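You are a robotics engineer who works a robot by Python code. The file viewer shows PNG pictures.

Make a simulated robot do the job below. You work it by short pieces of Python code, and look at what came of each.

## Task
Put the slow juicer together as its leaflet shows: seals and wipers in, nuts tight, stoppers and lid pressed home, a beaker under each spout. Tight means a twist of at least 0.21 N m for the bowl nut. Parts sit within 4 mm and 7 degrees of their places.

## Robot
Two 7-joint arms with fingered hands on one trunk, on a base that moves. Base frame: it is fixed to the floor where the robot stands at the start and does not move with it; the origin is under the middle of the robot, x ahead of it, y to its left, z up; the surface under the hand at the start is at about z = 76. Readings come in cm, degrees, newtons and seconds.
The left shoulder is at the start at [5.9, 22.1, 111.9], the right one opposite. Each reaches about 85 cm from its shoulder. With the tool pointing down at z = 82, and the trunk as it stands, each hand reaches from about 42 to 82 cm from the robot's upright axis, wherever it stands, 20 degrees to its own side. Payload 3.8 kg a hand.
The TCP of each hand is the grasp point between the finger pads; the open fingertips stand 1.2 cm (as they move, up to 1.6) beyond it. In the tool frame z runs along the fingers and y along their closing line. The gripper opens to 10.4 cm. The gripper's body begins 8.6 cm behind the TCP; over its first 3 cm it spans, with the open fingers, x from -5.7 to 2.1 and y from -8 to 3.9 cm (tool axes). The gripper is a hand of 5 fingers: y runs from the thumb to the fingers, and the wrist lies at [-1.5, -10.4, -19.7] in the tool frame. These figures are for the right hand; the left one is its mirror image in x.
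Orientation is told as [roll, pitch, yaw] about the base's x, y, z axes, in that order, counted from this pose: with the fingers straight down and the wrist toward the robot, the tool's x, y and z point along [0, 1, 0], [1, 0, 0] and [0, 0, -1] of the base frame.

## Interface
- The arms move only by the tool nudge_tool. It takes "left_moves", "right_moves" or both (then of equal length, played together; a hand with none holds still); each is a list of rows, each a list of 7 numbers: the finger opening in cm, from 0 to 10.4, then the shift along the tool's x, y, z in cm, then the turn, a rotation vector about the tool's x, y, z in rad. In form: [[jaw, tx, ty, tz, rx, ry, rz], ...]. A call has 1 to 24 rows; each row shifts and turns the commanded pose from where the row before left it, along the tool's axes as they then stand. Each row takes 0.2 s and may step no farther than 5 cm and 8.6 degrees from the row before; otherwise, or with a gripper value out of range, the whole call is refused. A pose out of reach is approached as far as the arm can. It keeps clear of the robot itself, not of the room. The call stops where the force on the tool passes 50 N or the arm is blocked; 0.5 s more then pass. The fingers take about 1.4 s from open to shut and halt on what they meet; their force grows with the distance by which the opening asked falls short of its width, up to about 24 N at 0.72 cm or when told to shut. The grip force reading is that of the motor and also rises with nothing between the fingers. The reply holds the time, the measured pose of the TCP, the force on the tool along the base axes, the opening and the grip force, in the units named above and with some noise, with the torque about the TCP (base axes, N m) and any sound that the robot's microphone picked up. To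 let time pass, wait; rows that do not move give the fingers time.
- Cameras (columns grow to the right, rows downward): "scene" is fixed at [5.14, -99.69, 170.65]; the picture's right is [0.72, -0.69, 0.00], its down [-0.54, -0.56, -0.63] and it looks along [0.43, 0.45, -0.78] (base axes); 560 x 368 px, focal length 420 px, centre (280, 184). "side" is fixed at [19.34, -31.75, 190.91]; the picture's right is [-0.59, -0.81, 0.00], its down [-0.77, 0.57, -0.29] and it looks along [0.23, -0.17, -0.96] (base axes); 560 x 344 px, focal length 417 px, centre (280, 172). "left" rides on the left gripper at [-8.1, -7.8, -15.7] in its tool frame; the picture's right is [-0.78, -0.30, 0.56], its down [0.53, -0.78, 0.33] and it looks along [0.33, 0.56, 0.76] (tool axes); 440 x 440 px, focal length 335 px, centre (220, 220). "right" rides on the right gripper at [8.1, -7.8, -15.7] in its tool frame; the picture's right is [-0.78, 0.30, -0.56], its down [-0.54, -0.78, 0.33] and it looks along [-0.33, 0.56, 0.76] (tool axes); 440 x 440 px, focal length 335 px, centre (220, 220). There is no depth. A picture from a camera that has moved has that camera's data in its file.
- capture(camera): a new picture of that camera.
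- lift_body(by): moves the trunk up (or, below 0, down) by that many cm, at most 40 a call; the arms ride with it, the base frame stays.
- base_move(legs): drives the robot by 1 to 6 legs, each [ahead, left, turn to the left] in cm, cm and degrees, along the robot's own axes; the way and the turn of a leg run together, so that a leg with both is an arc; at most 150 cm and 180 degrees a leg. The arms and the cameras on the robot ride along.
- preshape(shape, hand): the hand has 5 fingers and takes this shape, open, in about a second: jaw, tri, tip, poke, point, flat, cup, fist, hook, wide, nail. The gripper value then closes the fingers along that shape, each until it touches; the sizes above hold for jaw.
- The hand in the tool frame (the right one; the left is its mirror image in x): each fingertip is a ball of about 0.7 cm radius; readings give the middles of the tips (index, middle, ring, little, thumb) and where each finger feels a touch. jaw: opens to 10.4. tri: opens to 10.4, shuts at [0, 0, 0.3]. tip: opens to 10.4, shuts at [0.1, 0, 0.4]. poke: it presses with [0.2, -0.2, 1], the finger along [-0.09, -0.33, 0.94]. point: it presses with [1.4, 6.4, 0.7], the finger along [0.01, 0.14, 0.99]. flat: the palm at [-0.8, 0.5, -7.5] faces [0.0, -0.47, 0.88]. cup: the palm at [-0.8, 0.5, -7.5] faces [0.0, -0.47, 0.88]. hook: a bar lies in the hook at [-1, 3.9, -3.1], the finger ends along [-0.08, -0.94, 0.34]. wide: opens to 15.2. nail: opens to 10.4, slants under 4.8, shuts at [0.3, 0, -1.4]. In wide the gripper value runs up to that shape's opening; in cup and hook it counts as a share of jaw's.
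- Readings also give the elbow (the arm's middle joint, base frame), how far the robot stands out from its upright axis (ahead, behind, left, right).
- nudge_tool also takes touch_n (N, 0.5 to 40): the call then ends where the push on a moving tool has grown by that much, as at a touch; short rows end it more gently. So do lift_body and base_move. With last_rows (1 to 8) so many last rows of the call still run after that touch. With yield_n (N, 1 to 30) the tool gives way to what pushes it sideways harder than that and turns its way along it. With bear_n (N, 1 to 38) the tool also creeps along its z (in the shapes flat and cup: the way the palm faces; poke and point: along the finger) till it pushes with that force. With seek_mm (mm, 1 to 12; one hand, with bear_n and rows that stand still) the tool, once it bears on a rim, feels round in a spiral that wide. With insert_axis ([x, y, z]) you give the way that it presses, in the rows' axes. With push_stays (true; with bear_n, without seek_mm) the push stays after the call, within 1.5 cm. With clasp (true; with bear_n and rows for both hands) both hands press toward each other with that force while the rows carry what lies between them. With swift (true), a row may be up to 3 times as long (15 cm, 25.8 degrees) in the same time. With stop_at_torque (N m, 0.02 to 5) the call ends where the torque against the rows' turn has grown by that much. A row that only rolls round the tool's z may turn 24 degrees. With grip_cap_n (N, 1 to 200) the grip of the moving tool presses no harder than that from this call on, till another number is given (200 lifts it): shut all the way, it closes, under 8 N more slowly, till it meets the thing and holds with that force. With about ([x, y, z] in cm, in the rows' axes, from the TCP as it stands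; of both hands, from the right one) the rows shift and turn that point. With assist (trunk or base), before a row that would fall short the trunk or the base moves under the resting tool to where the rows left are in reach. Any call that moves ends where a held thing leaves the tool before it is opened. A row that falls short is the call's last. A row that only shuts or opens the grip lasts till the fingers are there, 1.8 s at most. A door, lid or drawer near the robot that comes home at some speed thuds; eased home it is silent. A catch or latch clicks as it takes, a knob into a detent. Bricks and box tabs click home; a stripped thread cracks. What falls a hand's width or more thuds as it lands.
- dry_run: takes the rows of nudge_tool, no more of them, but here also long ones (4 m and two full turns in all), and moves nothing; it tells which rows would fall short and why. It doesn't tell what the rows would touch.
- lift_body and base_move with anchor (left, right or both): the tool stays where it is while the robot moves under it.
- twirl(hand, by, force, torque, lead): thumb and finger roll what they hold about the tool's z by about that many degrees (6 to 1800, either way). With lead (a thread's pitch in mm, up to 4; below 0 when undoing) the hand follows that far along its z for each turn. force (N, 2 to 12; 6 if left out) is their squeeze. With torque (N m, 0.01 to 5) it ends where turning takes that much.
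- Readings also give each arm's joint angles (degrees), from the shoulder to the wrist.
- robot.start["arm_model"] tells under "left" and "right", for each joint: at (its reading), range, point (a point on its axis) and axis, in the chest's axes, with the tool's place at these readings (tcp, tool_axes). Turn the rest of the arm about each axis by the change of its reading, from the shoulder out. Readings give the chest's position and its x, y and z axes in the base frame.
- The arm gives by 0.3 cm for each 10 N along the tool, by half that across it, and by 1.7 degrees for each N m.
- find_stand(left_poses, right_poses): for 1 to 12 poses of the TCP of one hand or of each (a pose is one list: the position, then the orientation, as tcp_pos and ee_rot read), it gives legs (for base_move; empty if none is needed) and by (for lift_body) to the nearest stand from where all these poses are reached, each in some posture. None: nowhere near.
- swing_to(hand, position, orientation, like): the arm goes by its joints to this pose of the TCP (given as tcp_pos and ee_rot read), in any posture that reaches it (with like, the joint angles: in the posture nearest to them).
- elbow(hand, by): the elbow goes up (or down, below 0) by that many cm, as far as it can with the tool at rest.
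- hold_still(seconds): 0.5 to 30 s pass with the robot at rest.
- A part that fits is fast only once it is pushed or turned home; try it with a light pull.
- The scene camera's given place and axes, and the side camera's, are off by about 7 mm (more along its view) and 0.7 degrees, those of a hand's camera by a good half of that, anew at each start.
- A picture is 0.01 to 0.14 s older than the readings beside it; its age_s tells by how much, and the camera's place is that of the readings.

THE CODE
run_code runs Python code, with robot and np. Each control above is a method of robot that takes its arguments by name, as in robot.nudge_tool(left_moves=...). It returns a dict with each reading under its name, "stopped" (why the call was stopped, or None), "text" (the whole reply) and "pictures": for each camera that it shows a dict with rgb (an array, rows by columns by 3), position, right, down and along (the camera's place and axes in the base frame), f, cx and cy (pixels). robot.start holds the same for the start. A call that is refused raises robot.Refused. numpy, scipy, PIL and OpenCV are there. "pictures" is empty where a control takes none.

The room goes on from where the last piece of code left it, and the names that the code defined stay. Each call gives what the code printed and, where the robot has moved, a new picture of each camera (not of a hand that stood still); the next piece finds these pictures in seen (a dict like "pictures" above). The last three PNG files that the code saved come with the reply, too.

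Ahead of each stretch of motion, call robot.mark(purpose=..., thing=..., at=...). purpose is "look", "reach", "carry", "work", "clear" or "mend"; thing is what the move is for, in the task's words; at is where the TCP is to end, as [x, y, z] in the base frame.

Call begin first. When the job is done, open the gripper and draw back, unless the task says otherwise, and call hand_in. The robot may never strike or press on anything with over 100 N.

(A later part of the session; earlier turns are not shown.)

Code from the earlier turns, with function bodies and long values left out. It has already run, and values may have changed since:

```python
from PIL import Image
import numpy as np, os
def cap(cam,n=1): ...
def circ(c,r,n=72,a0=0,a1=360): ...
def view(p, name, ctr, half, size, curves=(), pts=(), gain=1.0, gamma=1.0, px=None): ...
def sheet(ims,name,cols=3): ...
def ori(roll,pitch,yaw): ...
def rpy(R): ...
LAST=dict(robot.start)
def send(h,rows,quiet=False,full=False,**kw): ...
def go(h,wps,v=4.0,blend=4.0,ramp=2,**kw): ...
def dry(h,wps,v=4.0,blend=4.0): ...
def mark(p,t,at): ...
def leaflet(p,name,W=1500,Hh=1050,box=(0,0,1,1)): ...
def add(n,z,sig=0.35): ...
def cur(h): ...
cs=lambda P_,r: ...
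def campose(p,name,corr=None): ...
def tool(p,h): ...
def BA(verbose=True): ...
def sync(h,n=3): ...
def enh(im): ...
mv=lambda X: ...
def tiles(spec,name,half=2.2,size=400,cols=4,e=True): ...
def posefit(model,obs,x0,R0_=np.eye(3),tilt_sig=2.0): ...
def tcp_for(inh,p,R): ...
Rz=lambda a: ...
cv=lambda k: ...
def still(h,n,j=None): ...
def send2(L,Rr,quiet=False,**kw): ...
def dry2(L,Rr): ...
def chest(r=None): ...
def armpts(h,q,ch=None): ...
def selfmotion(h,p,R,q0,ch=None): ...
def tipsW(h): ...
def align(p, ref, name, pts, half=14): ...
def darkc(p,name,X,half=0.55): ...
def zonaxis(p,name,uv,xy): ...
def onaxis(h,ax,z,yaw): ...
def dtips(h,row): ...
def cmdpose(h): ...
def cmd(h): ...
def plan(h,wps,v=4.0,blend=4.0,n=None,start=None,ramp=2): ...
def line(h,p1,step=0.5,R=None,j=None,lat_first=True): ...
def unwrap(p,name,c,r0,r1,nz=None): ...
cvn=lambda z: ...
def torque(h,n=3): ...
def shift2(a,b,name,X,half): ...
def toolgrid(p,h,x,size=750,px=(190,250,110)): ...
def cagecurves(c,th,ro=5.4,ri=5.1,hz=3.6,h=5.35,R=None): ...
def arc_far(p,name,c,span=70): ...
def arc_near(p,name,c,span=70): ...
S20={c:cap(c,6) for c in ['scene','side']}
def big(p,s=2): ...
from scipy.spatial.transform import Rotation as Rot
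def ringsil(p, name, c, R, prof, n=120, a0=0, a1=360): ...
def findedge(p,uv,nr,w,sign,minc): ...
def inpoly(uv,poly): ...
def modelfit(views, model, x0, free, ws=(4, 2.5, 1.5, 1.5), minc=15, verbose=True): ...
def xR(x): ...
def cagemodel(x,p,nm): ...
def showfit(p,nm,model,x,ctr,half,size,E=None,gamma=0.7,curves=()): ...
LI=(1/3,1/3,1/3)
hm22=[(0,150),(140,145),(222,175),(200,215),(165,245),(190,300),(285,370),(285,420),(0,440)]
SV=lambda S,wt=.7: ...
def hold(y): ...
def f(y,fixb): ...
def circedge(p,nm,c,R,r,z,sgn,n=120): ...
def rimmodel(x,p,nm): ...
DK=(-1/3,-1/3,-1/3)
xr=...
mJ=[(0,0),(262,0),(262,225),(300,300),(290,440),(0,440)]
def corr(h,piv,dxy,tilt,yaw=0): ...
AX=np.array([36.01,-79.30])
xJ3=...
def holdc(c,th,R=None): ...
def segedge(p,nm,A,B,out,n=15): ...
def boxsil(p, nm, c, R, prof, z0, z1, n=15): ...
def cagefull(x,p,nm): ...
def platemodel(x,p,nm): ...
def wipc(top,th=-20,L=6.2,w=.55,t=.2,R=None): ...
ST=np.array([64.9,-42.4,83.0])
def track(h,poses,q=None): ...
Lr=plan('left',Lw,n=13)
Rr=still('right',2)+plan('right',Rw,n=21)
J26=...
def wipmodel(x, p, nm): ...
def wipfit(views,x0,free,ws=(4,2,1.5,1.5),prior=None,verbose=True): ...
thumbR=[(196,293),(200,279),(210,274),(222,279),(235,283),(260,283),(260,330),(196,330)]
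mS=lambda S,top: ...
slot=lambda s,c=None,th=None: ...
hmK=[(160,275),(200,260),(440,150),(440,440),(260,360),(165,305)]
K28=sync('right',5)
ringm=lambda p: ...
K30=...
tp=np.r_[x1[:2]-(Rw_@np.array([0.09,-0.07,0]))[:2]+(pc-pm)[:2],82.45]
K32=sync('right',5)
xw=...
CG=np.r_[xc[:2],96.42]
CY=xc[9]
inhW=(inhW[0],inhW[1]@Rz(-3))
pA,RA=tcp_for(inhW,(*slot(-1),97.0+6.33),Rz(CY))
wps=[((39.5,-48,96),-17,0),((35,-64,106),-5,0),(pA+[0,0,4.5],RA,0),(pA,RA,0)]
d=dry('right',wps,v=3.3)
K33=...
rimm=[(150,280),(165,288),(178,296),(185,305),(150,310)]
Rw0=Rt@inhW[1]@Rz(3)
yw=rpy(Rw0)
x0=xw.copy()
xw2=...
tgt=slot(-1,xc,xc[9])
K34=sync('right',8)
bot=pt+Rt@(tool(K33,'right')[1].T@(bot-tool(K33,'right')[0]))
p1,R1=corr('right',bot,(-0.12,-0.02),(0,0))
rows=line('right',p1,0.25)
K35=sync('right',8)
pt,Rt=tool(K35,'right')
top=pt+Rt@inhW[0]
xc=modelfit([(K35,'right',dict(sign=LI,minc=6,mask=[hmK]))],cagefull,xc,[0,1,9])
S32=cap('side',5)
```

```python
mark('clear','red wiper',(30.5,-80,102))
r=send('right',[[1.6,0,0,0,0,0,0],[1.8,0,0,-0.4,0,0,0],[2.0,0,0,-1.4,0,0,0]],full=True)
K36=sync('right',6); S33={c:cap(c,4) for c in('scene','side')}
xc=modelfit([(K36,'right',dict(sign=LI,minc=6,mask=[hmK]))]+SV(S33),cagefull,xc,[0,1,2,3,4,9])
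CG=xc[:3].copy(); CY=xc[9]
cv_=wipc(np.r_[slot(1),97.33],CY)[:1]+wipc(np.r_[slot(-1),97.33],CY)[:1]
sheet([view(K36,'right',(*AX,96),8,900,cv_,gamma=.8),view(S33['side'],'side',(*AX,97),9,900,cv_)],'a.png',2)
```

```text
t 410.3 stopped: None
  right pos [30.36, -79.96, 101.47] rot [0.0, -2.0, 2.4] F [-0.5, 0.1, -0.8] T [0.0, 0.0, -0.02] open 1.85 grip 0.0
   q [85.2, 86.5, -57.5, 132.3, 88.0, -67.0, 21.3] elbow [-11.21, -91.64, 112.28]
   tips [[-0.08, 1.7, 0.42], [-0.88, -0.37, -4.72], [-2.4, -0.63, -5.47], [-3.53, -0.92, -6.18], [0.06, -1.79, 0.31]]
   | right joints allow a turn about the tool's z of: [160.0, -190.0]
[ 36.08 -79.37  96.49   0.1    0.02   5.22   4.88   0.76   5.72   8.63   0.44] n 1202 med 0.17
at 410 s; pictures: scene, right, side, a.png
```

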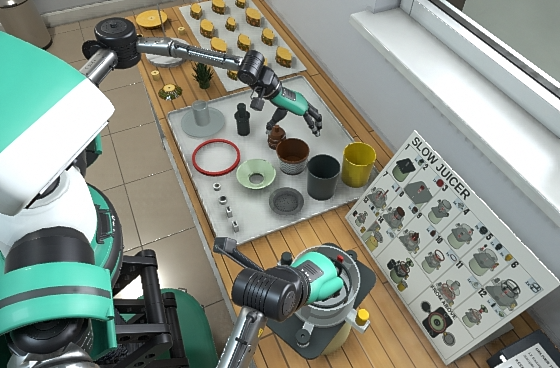

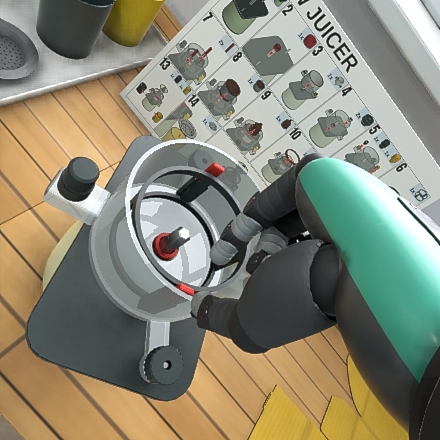

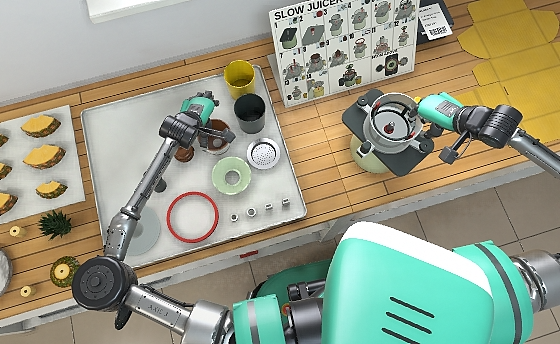

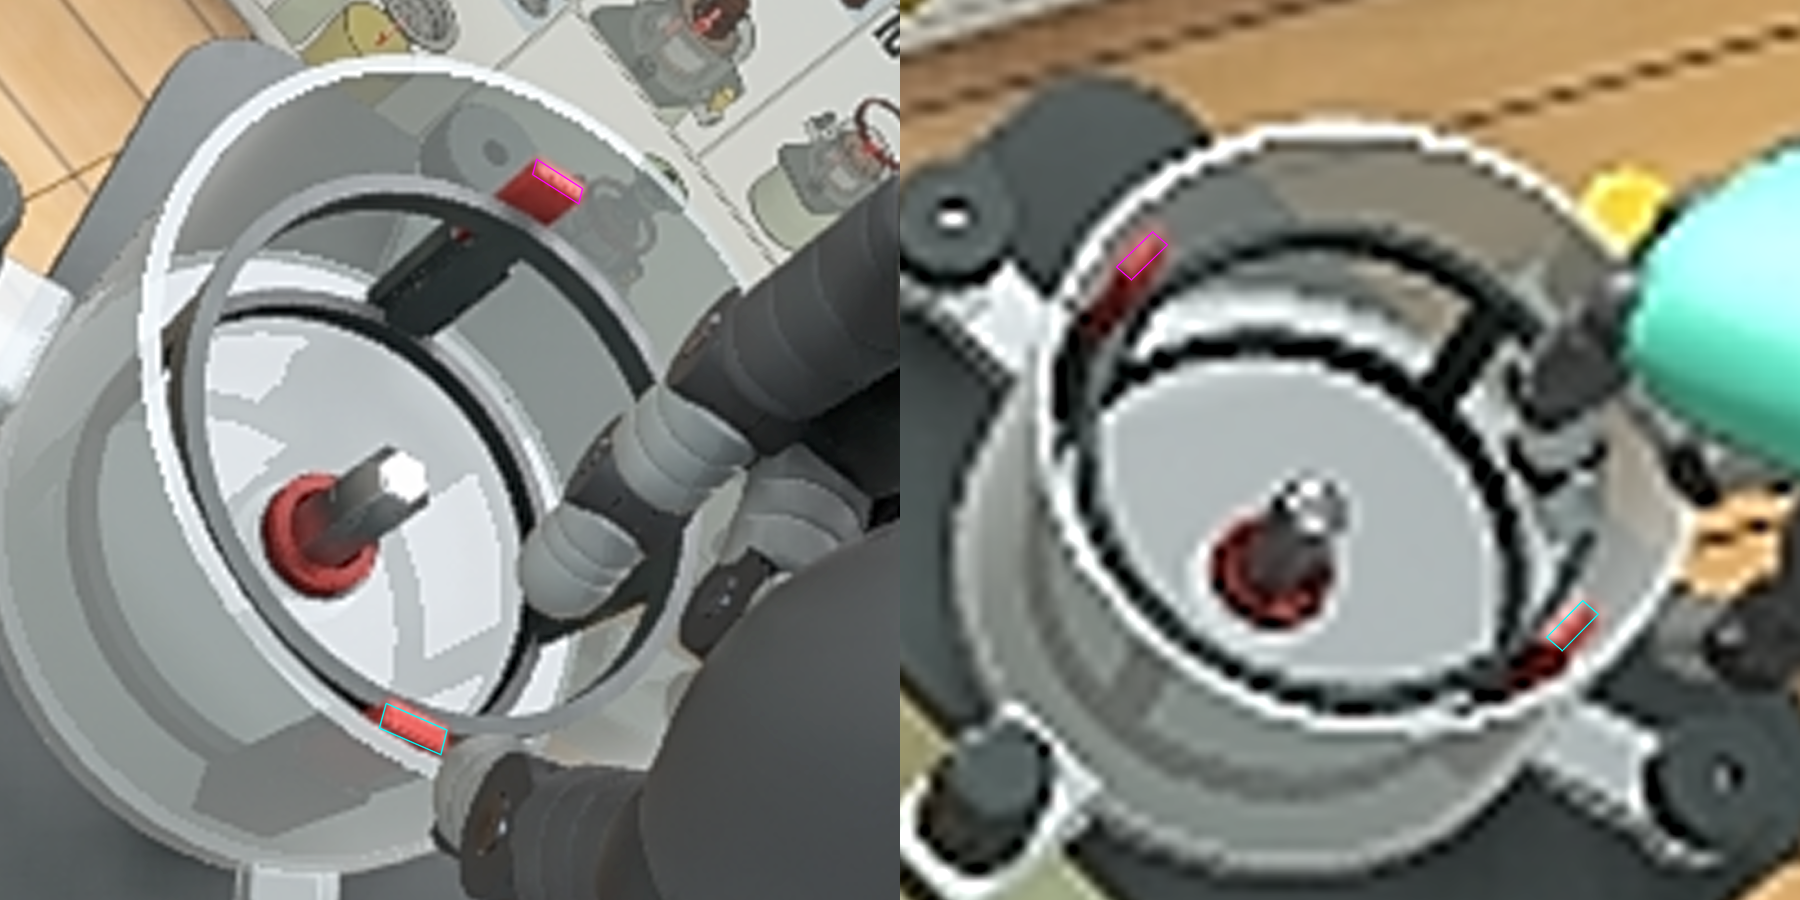

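```python
J27=sync('left',6)
def lathe(p,nm,c,R,prof,n=120):
    return [c+np.stack([r*np.cos(a),r*np.sin(a),np.full_like(a,z)],1)@R.T for r,z in prof for a in[np.linspace(0,2*np.pi,n)]]
BR=(1,-0.3,-0.7)
def circmodel(x,p,nm): return circedge(p,nm,x[:3],xR(x),x[5],0,1)
xs=modelfit([(J27,'left',dict(minc=10)),(J26,'left',dict(minc=10)),(S33['scene'],'scene',dict(ws=.5,wt=.7)),(S20['side'],'side',dict(ws=.5,wt=.7)),(K30,'right',{}),(K32,'right',{})],circmodel,[*ST,0,0,4.8],[0,1,2,5],ws=(2,1.5,1.2))
c=xs[:3]; cv_=lathe(0,0,c,np.eye(3),[(xs[5],0),(4.42,0),(4.2,-6.55),(1.4,-6.4)])
sheet([view(J27,'left',c-[0,0,3],7,620,cv_,gamma=.55),view(K32,'right',c-[0,0,3],7,620,cv_,gamma=.7),view(S33['scene'],'scene',c-[0,0,3],7,620,cv_),view(J27,'left',c-[0,0,3],7,620,gamma=.5),view(K32,'right',c-[0,0,3],7,620,gamma=.7),view(S20['side'],'side',c-[0,0,3],7,620,cv_)],'a.png',3)
Image.fromarray(leaflet(K28,'right',1500,1000,(0,.35,.6,.75))).save('b.png')
```

```text
[ 64.87 -42.49  83.14   0.     0.     4.73] n 488 med 0.2
at 410 s; pictures: a.png, b.png
```

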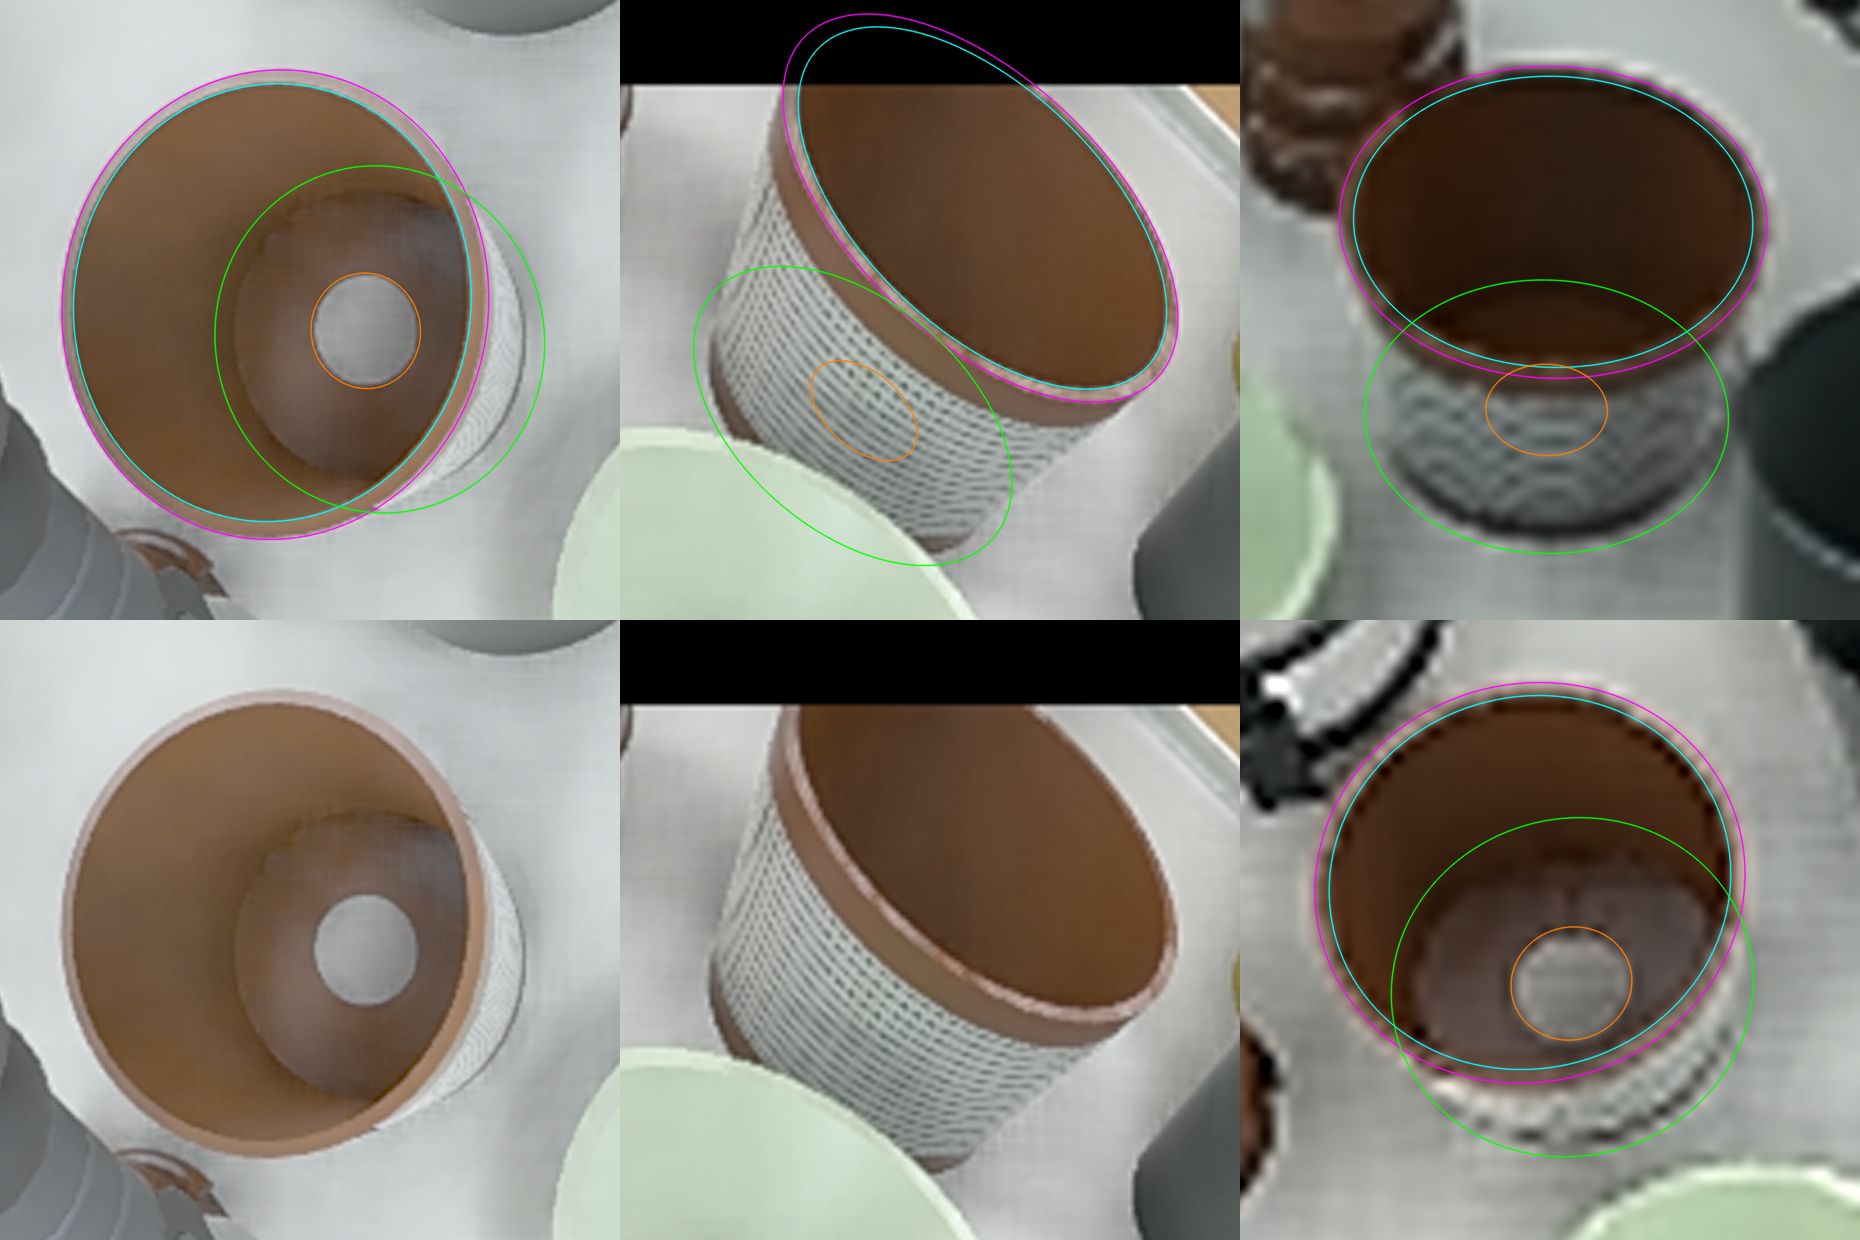

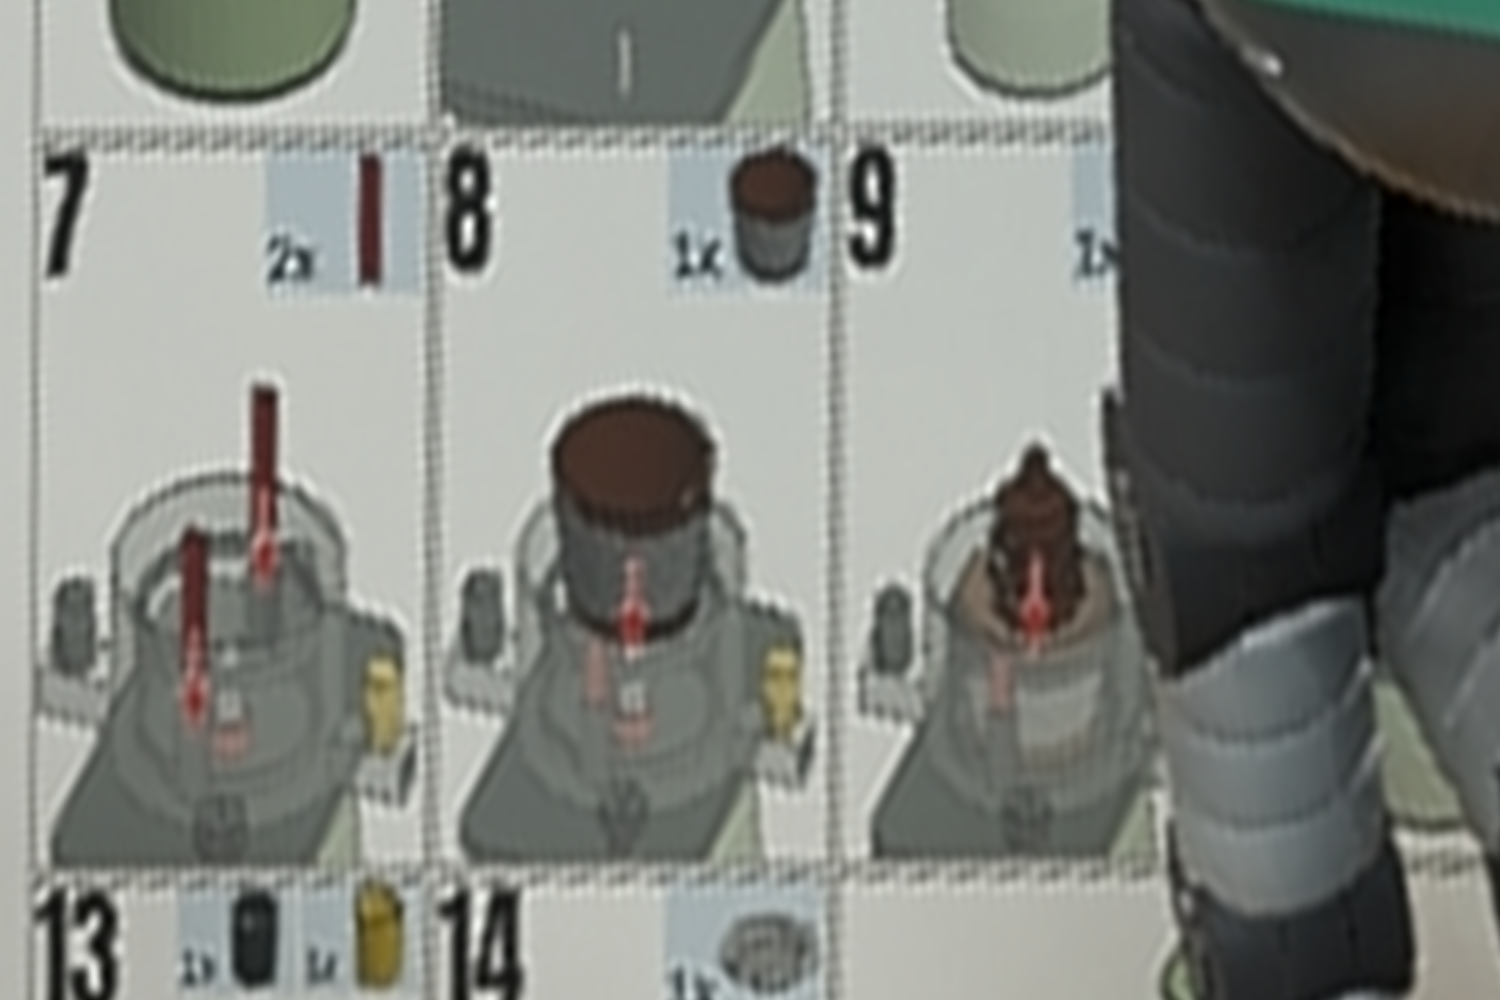

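```python
ptK,RtK=tool(K36,'right'); tK,RK=campose(K36,'right'); camT=RtK.T@(tK-ptK); camR=RtK.T@RK
def projR(p,R,X):
    q=(X-(p+R@camT))@(R@camR); return 220+335*q[:,:2]/q[:,2:]
X=np.concatenate([circ((*AX,z),r,12) for z,r in((97,7.3),(101,7.3),(108,5))])
handpoly=[(215,255),(255,190),(300,155),(330,150),(440,220),(440,440),(400,440),(330,330),(250,360),(190,320)]
best=[]
for x in range(18,34,2):
  for y in range(-108,-94,2):
    for z in range(100,112,2):
      for yw in range(20,70,8):
        p=np.array([x,y,z],float); R=ori(0,0,yw); uv=projR(p,R,X)
        if uv.min()<5 or uv.max()>435 or inpoly(uv,handpoly).any(): continue
        best.append((round(np.linalg.norm(p-[30.4,-80,101.5])+0.1*yw,1),x,y,z,yw,np.round(p+R@camT,1)))
best.sort(key=lambda a:a[0]); print(*best[:8],sep='\n')
```

```text
(np.float64(22.5), 30, -96, 108, 52, array([ 18.5, -97.5, 123.9]))
(np.float64(22.5), 30, -96, 110, 44, array([ 18.4, -95.9, 125.9]))
(np.float64(22.6), 28, -96, 108, 52, array([ 16.5, -97.5, 123.9]))
(np.float64(22.6), 30, -96, 106, 60, array([ 18.8, -99.1, 121.9]))
(np.float64(22.6), 32, -96, 110, 44, array([ 20.4, -95.9, 125.9]))
(np.float64(22.7), 28, -96, 110, 44, array([ 16.4, -95.9, 125.9]))
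(np.float64(22.8), 24, -96, 108, 44, array([ 12.4, -95.9, 123.9]))
(np.float64(23.0), 24, -96, 106, 52, array([ 12.5, -97.5, 121.9]))
at 410 s; pictures: none, as the robot has not moved
```

```python
ST=xs[:3].copy(); Rp=ori(0,0,-45)
pc,_=cmd('left'); pm=tool(J27,'left')[0]; print(pc-pm)
tp=ST-Rp@np.array([0.3,-0.1,0]); tp[2]=82.98
mark('reach','strainer',tp)
Lr=plan('left',[(tp+[0,0,3],-45,10.9),(tp,-45,10.9)],n=9,blend=1)
Rr=plan('right',[((29.5,-84,104.5),12,2),((27,-99,107),50,2)],n=9)
d=dry2(Lr,Rr)
if 'every row' in d['text']:
    r=send2(Lr,Rr); print(LAST['left_fingertips'])
    J28=sync('left',4)
    x_=modelfit([(J28,'left',dict(minc=10,mask=[hm22]))],circmodel,xs,[0,1],ws=(2,1.5,1.2)); pt,Rt=tool(J28,'left'); print(Rt.T@(x_[:3]-pt))
    Image.fromarray(showfit(J28,'left',circmodel,x_,ST,9,800)).save('a.png')
```

```text
Traceback (most recent call last):
  File "code126", line 3, in <module>
    pc,_=cmd('left'); pm=tool(J27,'left')[0]; print(pc-pm)
                         ~~~~^^^^^^^^^^^^
  File "code25", line 9, in tool
    R=camR(p)@MR[h].T; return np.array(p['position'])+p.get('dp',0)-R@MT[h],R
      ~~~~^^^
TypeError: 'numpy.ndarray' object is not callable
at 410 s; pictures: scene, side
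```

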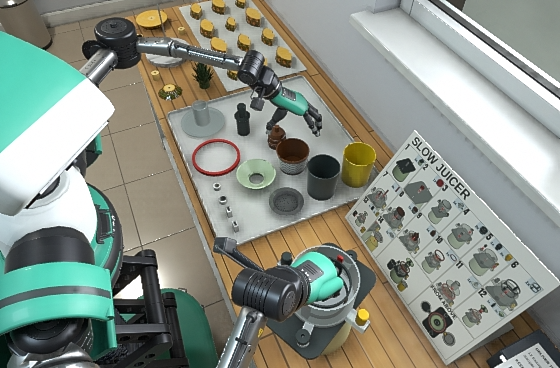

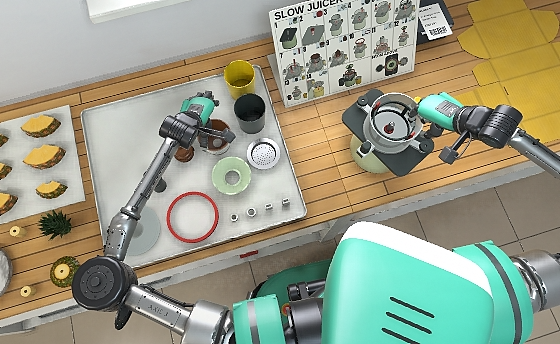

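```python
import linecache,re
camRR=camR
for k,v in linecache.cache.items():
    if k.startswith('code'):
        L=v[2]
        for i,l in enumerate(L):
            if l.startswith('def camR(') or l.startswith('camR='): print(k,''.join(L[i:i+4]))
# which earlier functions are no longer callable?
names=set()
for k,v in linecache.cache.items():
    if k.startswith('code'):
        for l in v[2]:
            m=re.match(r'def (\w+)\(',l)
            if m: names.add(m.group(1))
print([n for n in names if not callable(globals().get(n))])
```

```text
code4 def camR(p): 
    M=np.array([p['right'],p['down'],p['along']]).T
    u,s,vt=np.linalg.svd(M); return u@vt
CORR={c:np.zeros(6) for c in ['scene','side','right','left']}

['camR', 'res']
at 410 s; pictures: none, as the robot has not moved
```

```python
def camR(p): 
    M=np.array([p['right'],p['down'],p['along']]).T
    u,s,vt=np.linalg.svd(M); return u@vt
pc,_=cmd('left'); pm=tool(J27,'left')[0]; print(pc-pm)
tp=ST-Rp@np.array([0.3,-0.1,0]); tp[2]=82.98
mark('reach','strainer',tp)
Lr=plan('left',[(tp+[0,0,3],-45,10.9),(tp,-45,10.9)],n=9,blend=1)
Rr=plan('right',[((29.5,-84,104.5),12,2),((27,-99,107),50,2)],n=9)
d=dry2(Lr,Rr)
if 'every row' in d['text']:
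    r=send2(Lr,Rr); print(LAST['left_fingertips'])
    J28=sync('left',4)
    x_=modelfit([(J28,'left',dict(minc=10,mask=[hm22]))],circmodel,xs,[0,1],ws=(2,1.5,1.2)); pt,Rt=tool(J28,'left'); print(Rt.T@(x_[:3]-pt))
    Image.fromarray(showfit(J28,'left',circmodel,x_,ST,9,800)).save('a.png')
```

```text
[-0.06 -0.01  0.01]
9 ['every row is in reach']
t 412.6 stopped: None
  left pos [64.78, -42.74, 83.06] rot [0.1, 0.1, -45.0] F [-0.5, -0.2, -0.5] T [-0.01, 0.01, -0.01] open 10.77 grip 0.1
   q [93.5, 60.6, -96.9, 96.0, 71.9, -42.9, 22.5] elbow [39.88, -7.64, 109.89]
  right pos [27.0, -99.19, 107.14] rot [-0.1, -0.1, 50.1] F [-0.6, -0.5, 0.9] T [0.03, 0.0, 0.01] open 1.85 grip 0.2
   q [93.0, 71.6, -54.5, 73.2, 115.7, -103.4, -63.0] elbow [-3.99, -92.37, 112.2]
   | left joints allow a turn about the tool's z of: [100.0, -160.0]
   | right joints allow a turn about the tool's z of: [140.0, -20.0]
[[-0.62, 6.16, 0.12], [1.12, 6.16, 0.35], [2.62, 6.23, -0.1], [4.3, 5.94, -2.12], [0.01, -6.23, 0.04]]
[ 64.76 -42.55  83.14   0.     0.     4.73] n 20 med 0.39
[ 0.18 -0.14 -0.13]
at 413 s; pictures: scene, right, left, side, a.png
```

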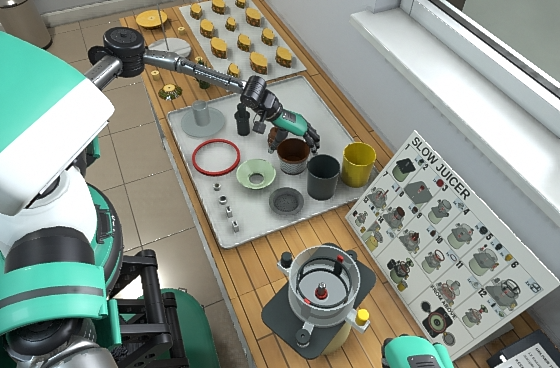

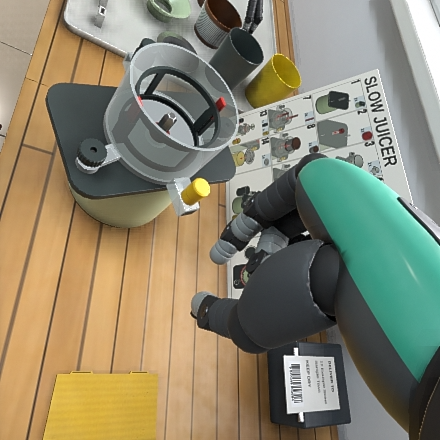

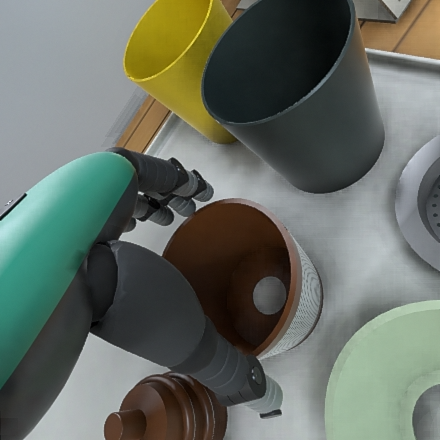

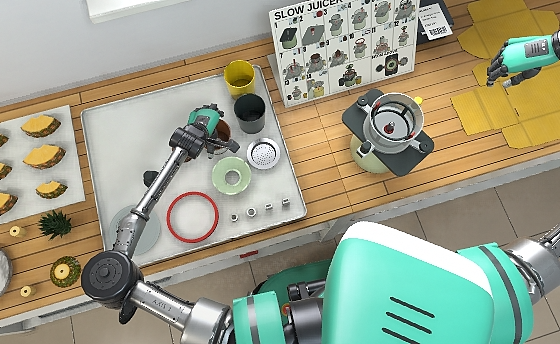

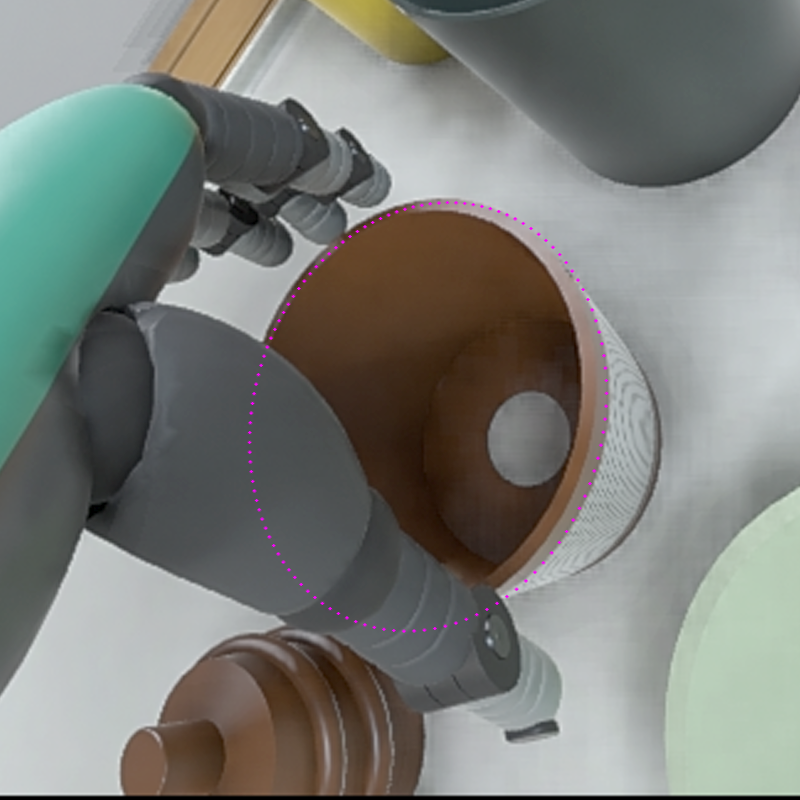

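```python
def strmodel(x,p,nm):
    R=xR(x); a=circedge(p,nm,x[:3],R,x[5],0,1); b=circedge(p,nm,x[:3],R,x[6],x[7],1,60)
    return np.concatenate([a[0],b[0]]),np.concatenate([a[1],b[1]])
def strfit(p,nm,x0,free,mask,ws=(3,2,1.5)):
    return modelfit([(p,nm,dict(minc=10,mask=mask))],strmodel,x0,free,ws=ws)
hm28=[(0,150),(140,145),(165,255),(210,320),(262,360),(285,420),(0,440)]
xs0=modelfit([(J27,'left',dict(minc=10)),(J28,'left',dict(minc=10,mask=[hm28]))],strmodel,[*ST,0,0,4.42,1.33,-6.55],[0,1,5,6,7],ws=(2,1.5,1.2))
xs1=strfit(J28,'left',xs0,[0,1,2,3,4],[hm28])
r=send('left',[[0,0,0,0,0,0,0]],grip_cap_n=10,full=True)
mark('carry','strainer',(36,-79.3,97.5))
r=send('left',[[0,0,0,-d,0,0,0] for d in(0.3,0.6,1.0,1.2,0.9)],full=True)
J29=sync('left',4)
x0=xs1.copy(); x0[2]+=cur('left')[0][2]-tool(J28,'left')[0][2]
xs2=strfit(J29,'left',x0,[0,1,2,3,4],[hm28],ws=(6,4,2,1.5))
sheet([showfit(J28,'left',strmodel,xs1,ST,8,800),showfit(J29,'left',strmodel,xs2,x0[:3],8,800)],'a.png',2)
```

```text
[ 64.92 -42.5   83.14   0.     0.     4.43   1.32  -6.55] n 223 med 0.16
[ 64.96 -42.6   83.22  -0.22   0.12   4.43   1.32  -6.55] n 118 med 0.15
t 413.9 stopped: None
  left pos [64.75, -42.7, 83.08] rot [0.1, 0.2, -45.0] F [-1.1, 1.1, 0.4] T [0.04, 0.07, -0.02] open 9.04 grip 9.9
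   q [93.5, 60.6, -96.9, 96.1, 71.8, -43.0, 22.5] elbow [40.11, -7.8, 109.74]
   tips [[-0.68, 5.06, 0.42], [1.11, 5.1, 0.41], [2.71, 4.57, 0.05], [4.29, 4.79, -1.43], [-0.04, -5.41, 0.28]]
   | left_mean force: [0.0, -0.02, -0.03]
   | left_touch: [[-0.54, 4.64, -0.27], [0.98, 4.59, 0.34], [2.49, 4.22, -0.06], -, [0.01, -4.68, -0.26]]
   | right_mean force: [0.1, -0.2, 0.11]
   | left joints allow a turn about the tool's z of: [100.0, -160.0]
t 415.4 stopped: None
  left pos [64.72, -42.77, 86.92] rot [0.0, 0.2, -45.0] F [-0.1, 0.1, -3.3] T [0.02, -0.04, -0.06] open 8.96 grip 10.3
   q [96.3, 61.8, -94.2, 97.8, 74.7, -47.9, 21.1] elbow [39.72, -7.46, 111.08]
   tips [[-0.68, 5.06, 0.42], [1.11, 5.1, 0.41], [2.71, 4.57, 0.05], [4.23, 4.64, -1.43], [0.11, -5.32, 0.3]]
   | left_touch: [[-0.58, 4.58, -0.32], [0.95, 4.6, 0.38], [2.42, 4.13, -0.03], -, [0.14, -4.67, -0.33]]
   | left joints allow a turn about the tool's z of: [110.0, -170.0]
[ 64.95 -42.56  87.1   -0.37   0.07   4.43   1.32  -6.55] n 121 med 0.13
at 415 s; pictures: scene, left, side, a.png
```

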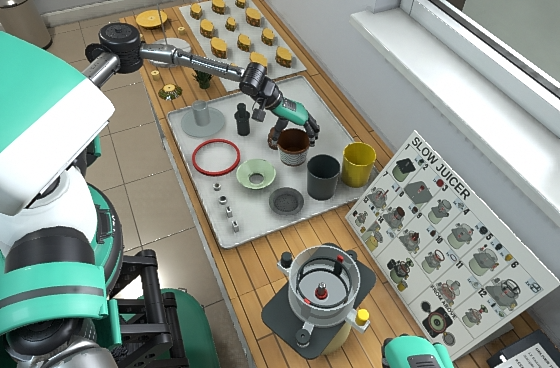

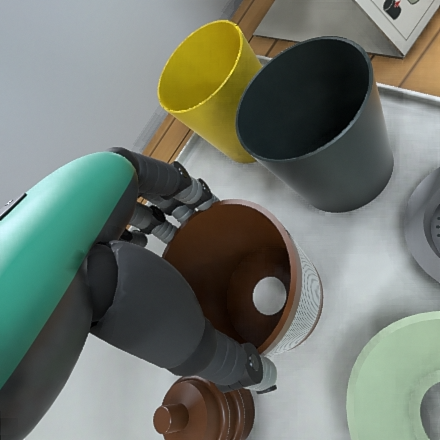

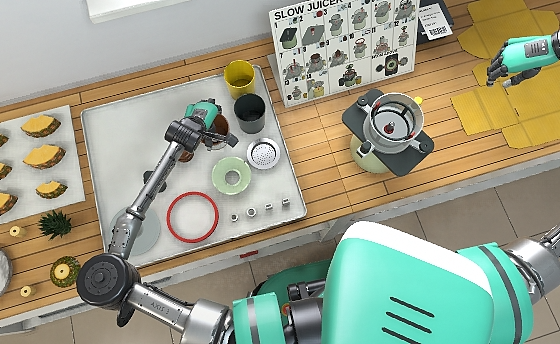

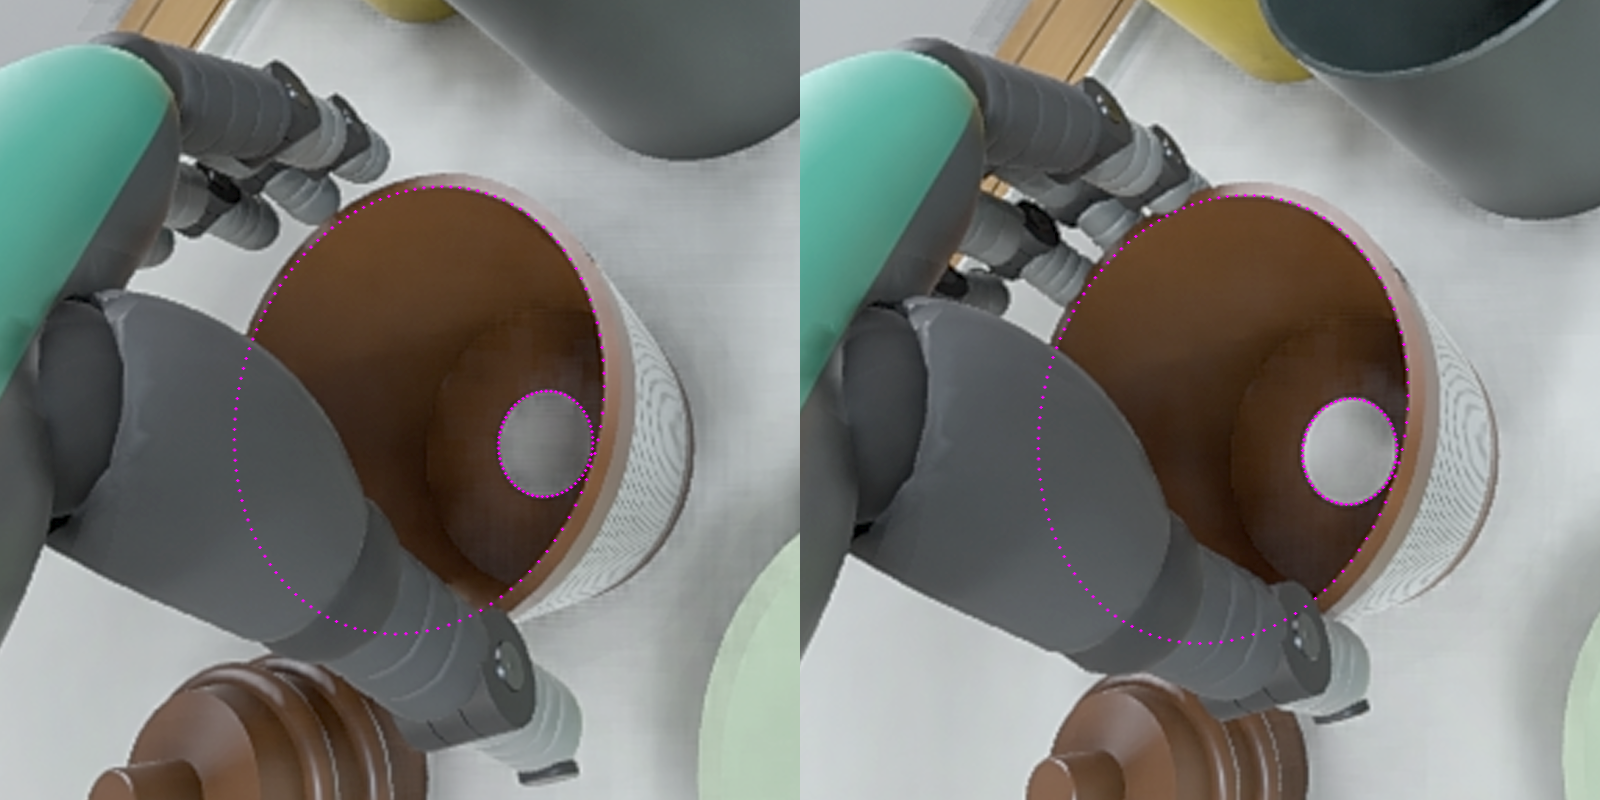

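```python
pt,Rt=tool(J29,'left'); inhS=(Rt.T@(xs2[:3]-pt),Rt.T@xR(xs2)); print(inhS[0])
pA,RA=tcp_for(inhS,(*AX,102.2),Rz(3)); print(pA,rpy(RA))
wps=[((64,-43.5,95),None,0),((55,-55,104),None,0),((42,-72,107.5),RA,0),(pA+[0,0,5],RA,0),(pA,RA,0)]
d=dry('left',wps,v=3.2)
if 'every row' in d['text']:
    r=go('left',wps,v=3.2,blend=2.5,full=True)
    J30=sync('left',5); K37=sync('right',5); S34={c:cap(c,4) for c in('scene','side')}
    pt,Rt=tool(J30,'left'); x0=xs2.copy(); x0[:3]=pt+Rt@inhS[0]; x0[3:5]=0
    xs3=strfit(J30,'left',x0,[0,1,2,3,4],[hm28])
    xrJ=modelfit([(J30,'left',dict(sign=DK,minc=8,mask=[mJ]))],rimmodel,xr,[0,1],ws=(3,2,1.5))
    xrK=modelfit([(K37,'right',dict(sign=DK,minc=8))],rimmodel,xr,[0,1],ws=(3,2,1.5))
    cv_=lambda x:lathe(0,0,x[:3],xR(x),[(4.72,0),(4.43,0),(3.8,-6.75),(1.32,-6.55)])
    sheet([showfit(J30,'left',strmodel,xs3,(*AX,99),9,800,curves=[circ((*xrJ[:2],98.37),6.6),circ((*AX,94.4),.8)]),view(K37,'right',(*AX,99),9,800,cv_(xs3)+[circ((*xrK[:2],98.37),6.6)])],'a.png',2)
```

```text
[ 0.32 -0.01 -0.18]
[ 35.8  -79.54 102.02] [  0.32   0.43 -41.9 ]
22 rows: every row is in reach
t 420.4 stopped: None
  left pos [35.93, -79.59, 102.03] rot [0.2, 0.2, -41.9] F [0.4, 0.5, -2.4] T [0.03, 0.04, 0.02] open 8.83 grip 9.9
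   q [119.1, -6.1, -92.0, 79.3, 74.6, -76.6, 71.7] elbow [37.26, -39.71, 121.21]
   tips [[-0.54, 4.96, 0.46], [1.11, 5.05, 0.38], [2.7, 4.62, -0.01], [4.23, 4.64, -1.43], [-0.13, -5.26, 0.32]]
   | left_touch: [[-0.46, 4.5, -0.31], [0.97, 4.46, 0.29], [2.35, 4.17, 0.03], -, [0.07, -4.7, -0.28]]
   | left joints allow a turn about the tool's z of: [110.0, -40.0]
[ 36.09 -79.33 102.14  -1.46   0.8    4.43   1.32  -6.55] n 116 med 0.13
[ 36.1  -79.39  98.37   0.     0.     6.61   6.28] n 95 med 0.25
[ 36.04 -79.43  98.37   0.     0.     6.61   6.28] n 149 med 0.14
at 420 s; pictures: scene, left, side, a.png
```

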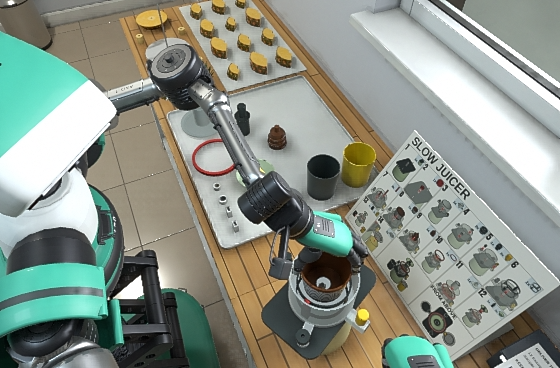

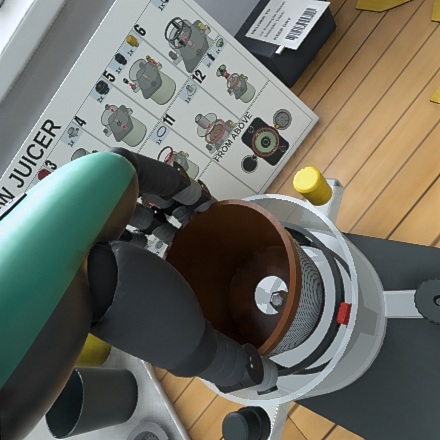

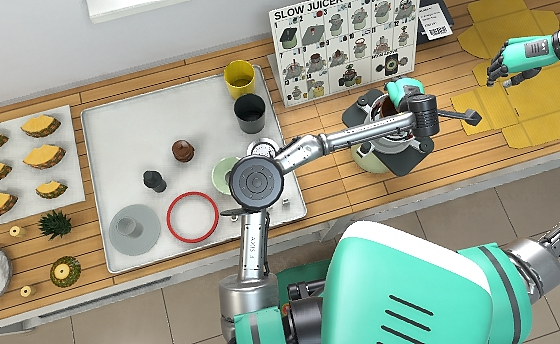

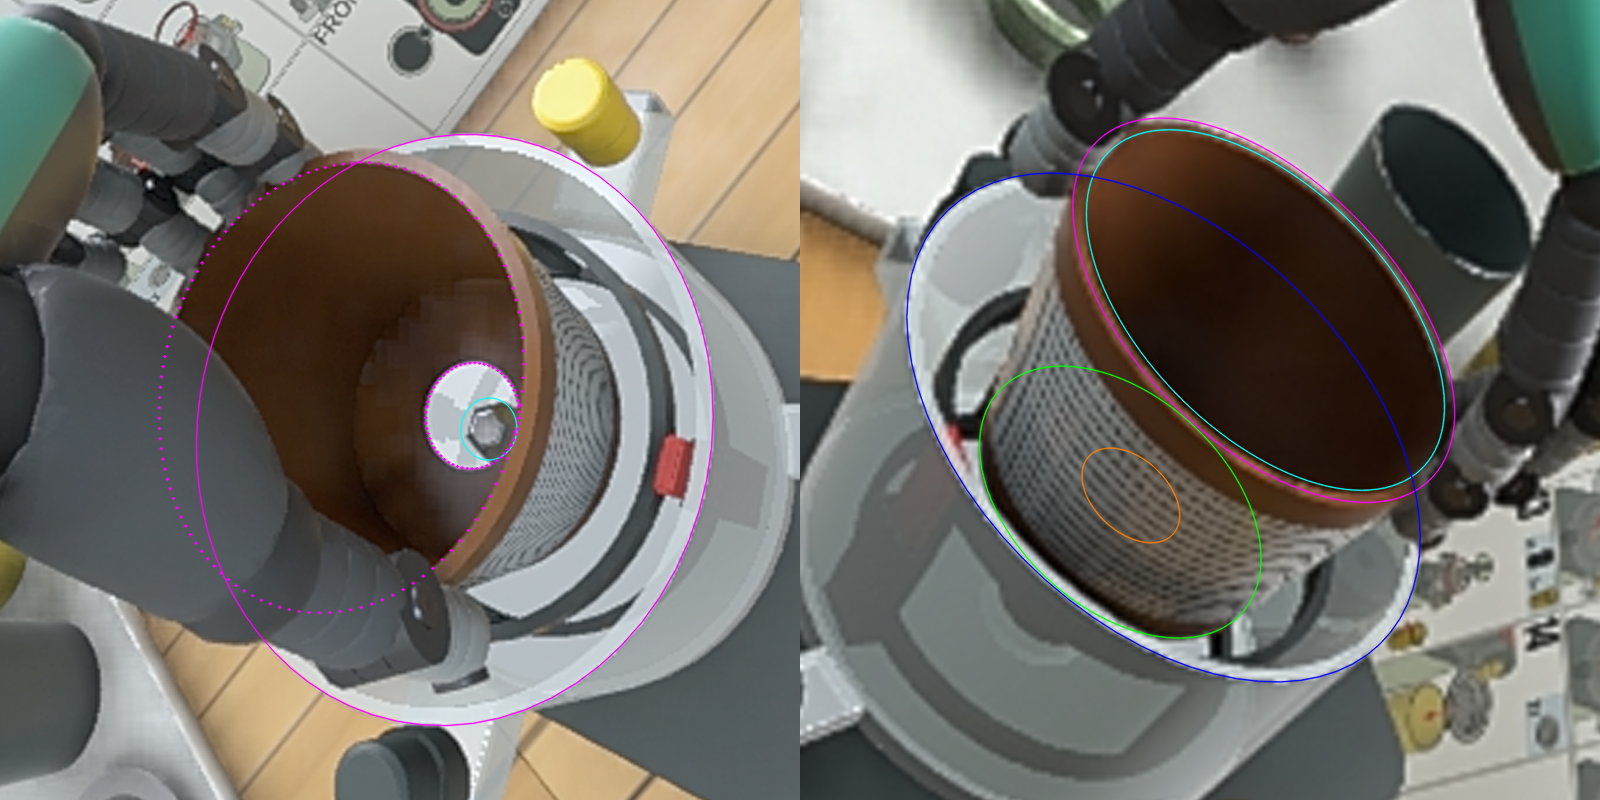

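```python
p1,R1=corr('left',xs3[:3],np.array([36.08,-79.36])-xs3[:2],xs3[3:5]); p1[2]=97.2
r=send('left',line('left',p1,0.4,R=R1),touch_n=3,full=True)
J31=sync('left',5); K38=sync('right',5)
pt,Rt=tool(J31,'left'); x0=xs2.copy(); x0[:3]=pt+Rt@inhS[0]; x0[3:5]=0
xs4=strfit(J31,'left',x0,[0,1,2,3,4],[hm28])
xrJ=modelfit([(J31,'left',dict(sign=DK,minc=8,mask=[mJ]))],rimmodel,xr,[0,1],ws=(3,2,1.5))
sheet([showfit(J31,'left',strmodel,xs4,(*AX,97),9,800),view(K38,'right',(*AX,97),9,800,cv_(xs4)[:2])],'a.png',2)
```

```text
t 423.3 stopped: stopped in row 12 (left hand): the force on the tool changed by as much as was asked; the commanded pose now lies on the row's line, as far along as the tool got
  left pos [35.89, -79.56, 98.5] rot [2.0, 0.6, -42.0] F [-1.0, 0.1, 1.5] T [-0.11, -0.12, -0.01] open 8.4 grip 10.2
   q [113.5, -7.2, -92.3, 79.5, 68.8, -77.8, 72.2] elbow [37.65, -40.37, 118.29]
   tips [[-0.65, 4.45, 0.58], [1.07, 4.87, 0.4], [2.72, 4.3, 0.03], [4.3, 4.49, -1.35], [-0.07, -4.47, 0.39]]
   | left_touch: [[-0.3, 4.78, 0.95], [0.81, 4.91, 1.08], -, -, [-0.15, -4.29, 0.36]]
   | left joints allow a turn about the tool's z of: [110.0, -40.0]
   | stopped in row 12 (left hand): the force on the tool changed by as much as was asked; the commanded pose now lies on the row's line, as far along as the tool got
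[ 36.27 -79.44  98.47  -0.    -0.7    4.43   1.32  -6.55] n 76 med 0.41
[ 36.07 -79.33  98.37   0.     0.     6.61   6.28] n 69 med 0.26
at 424 s; pictures: scene, left, side, a.png
```

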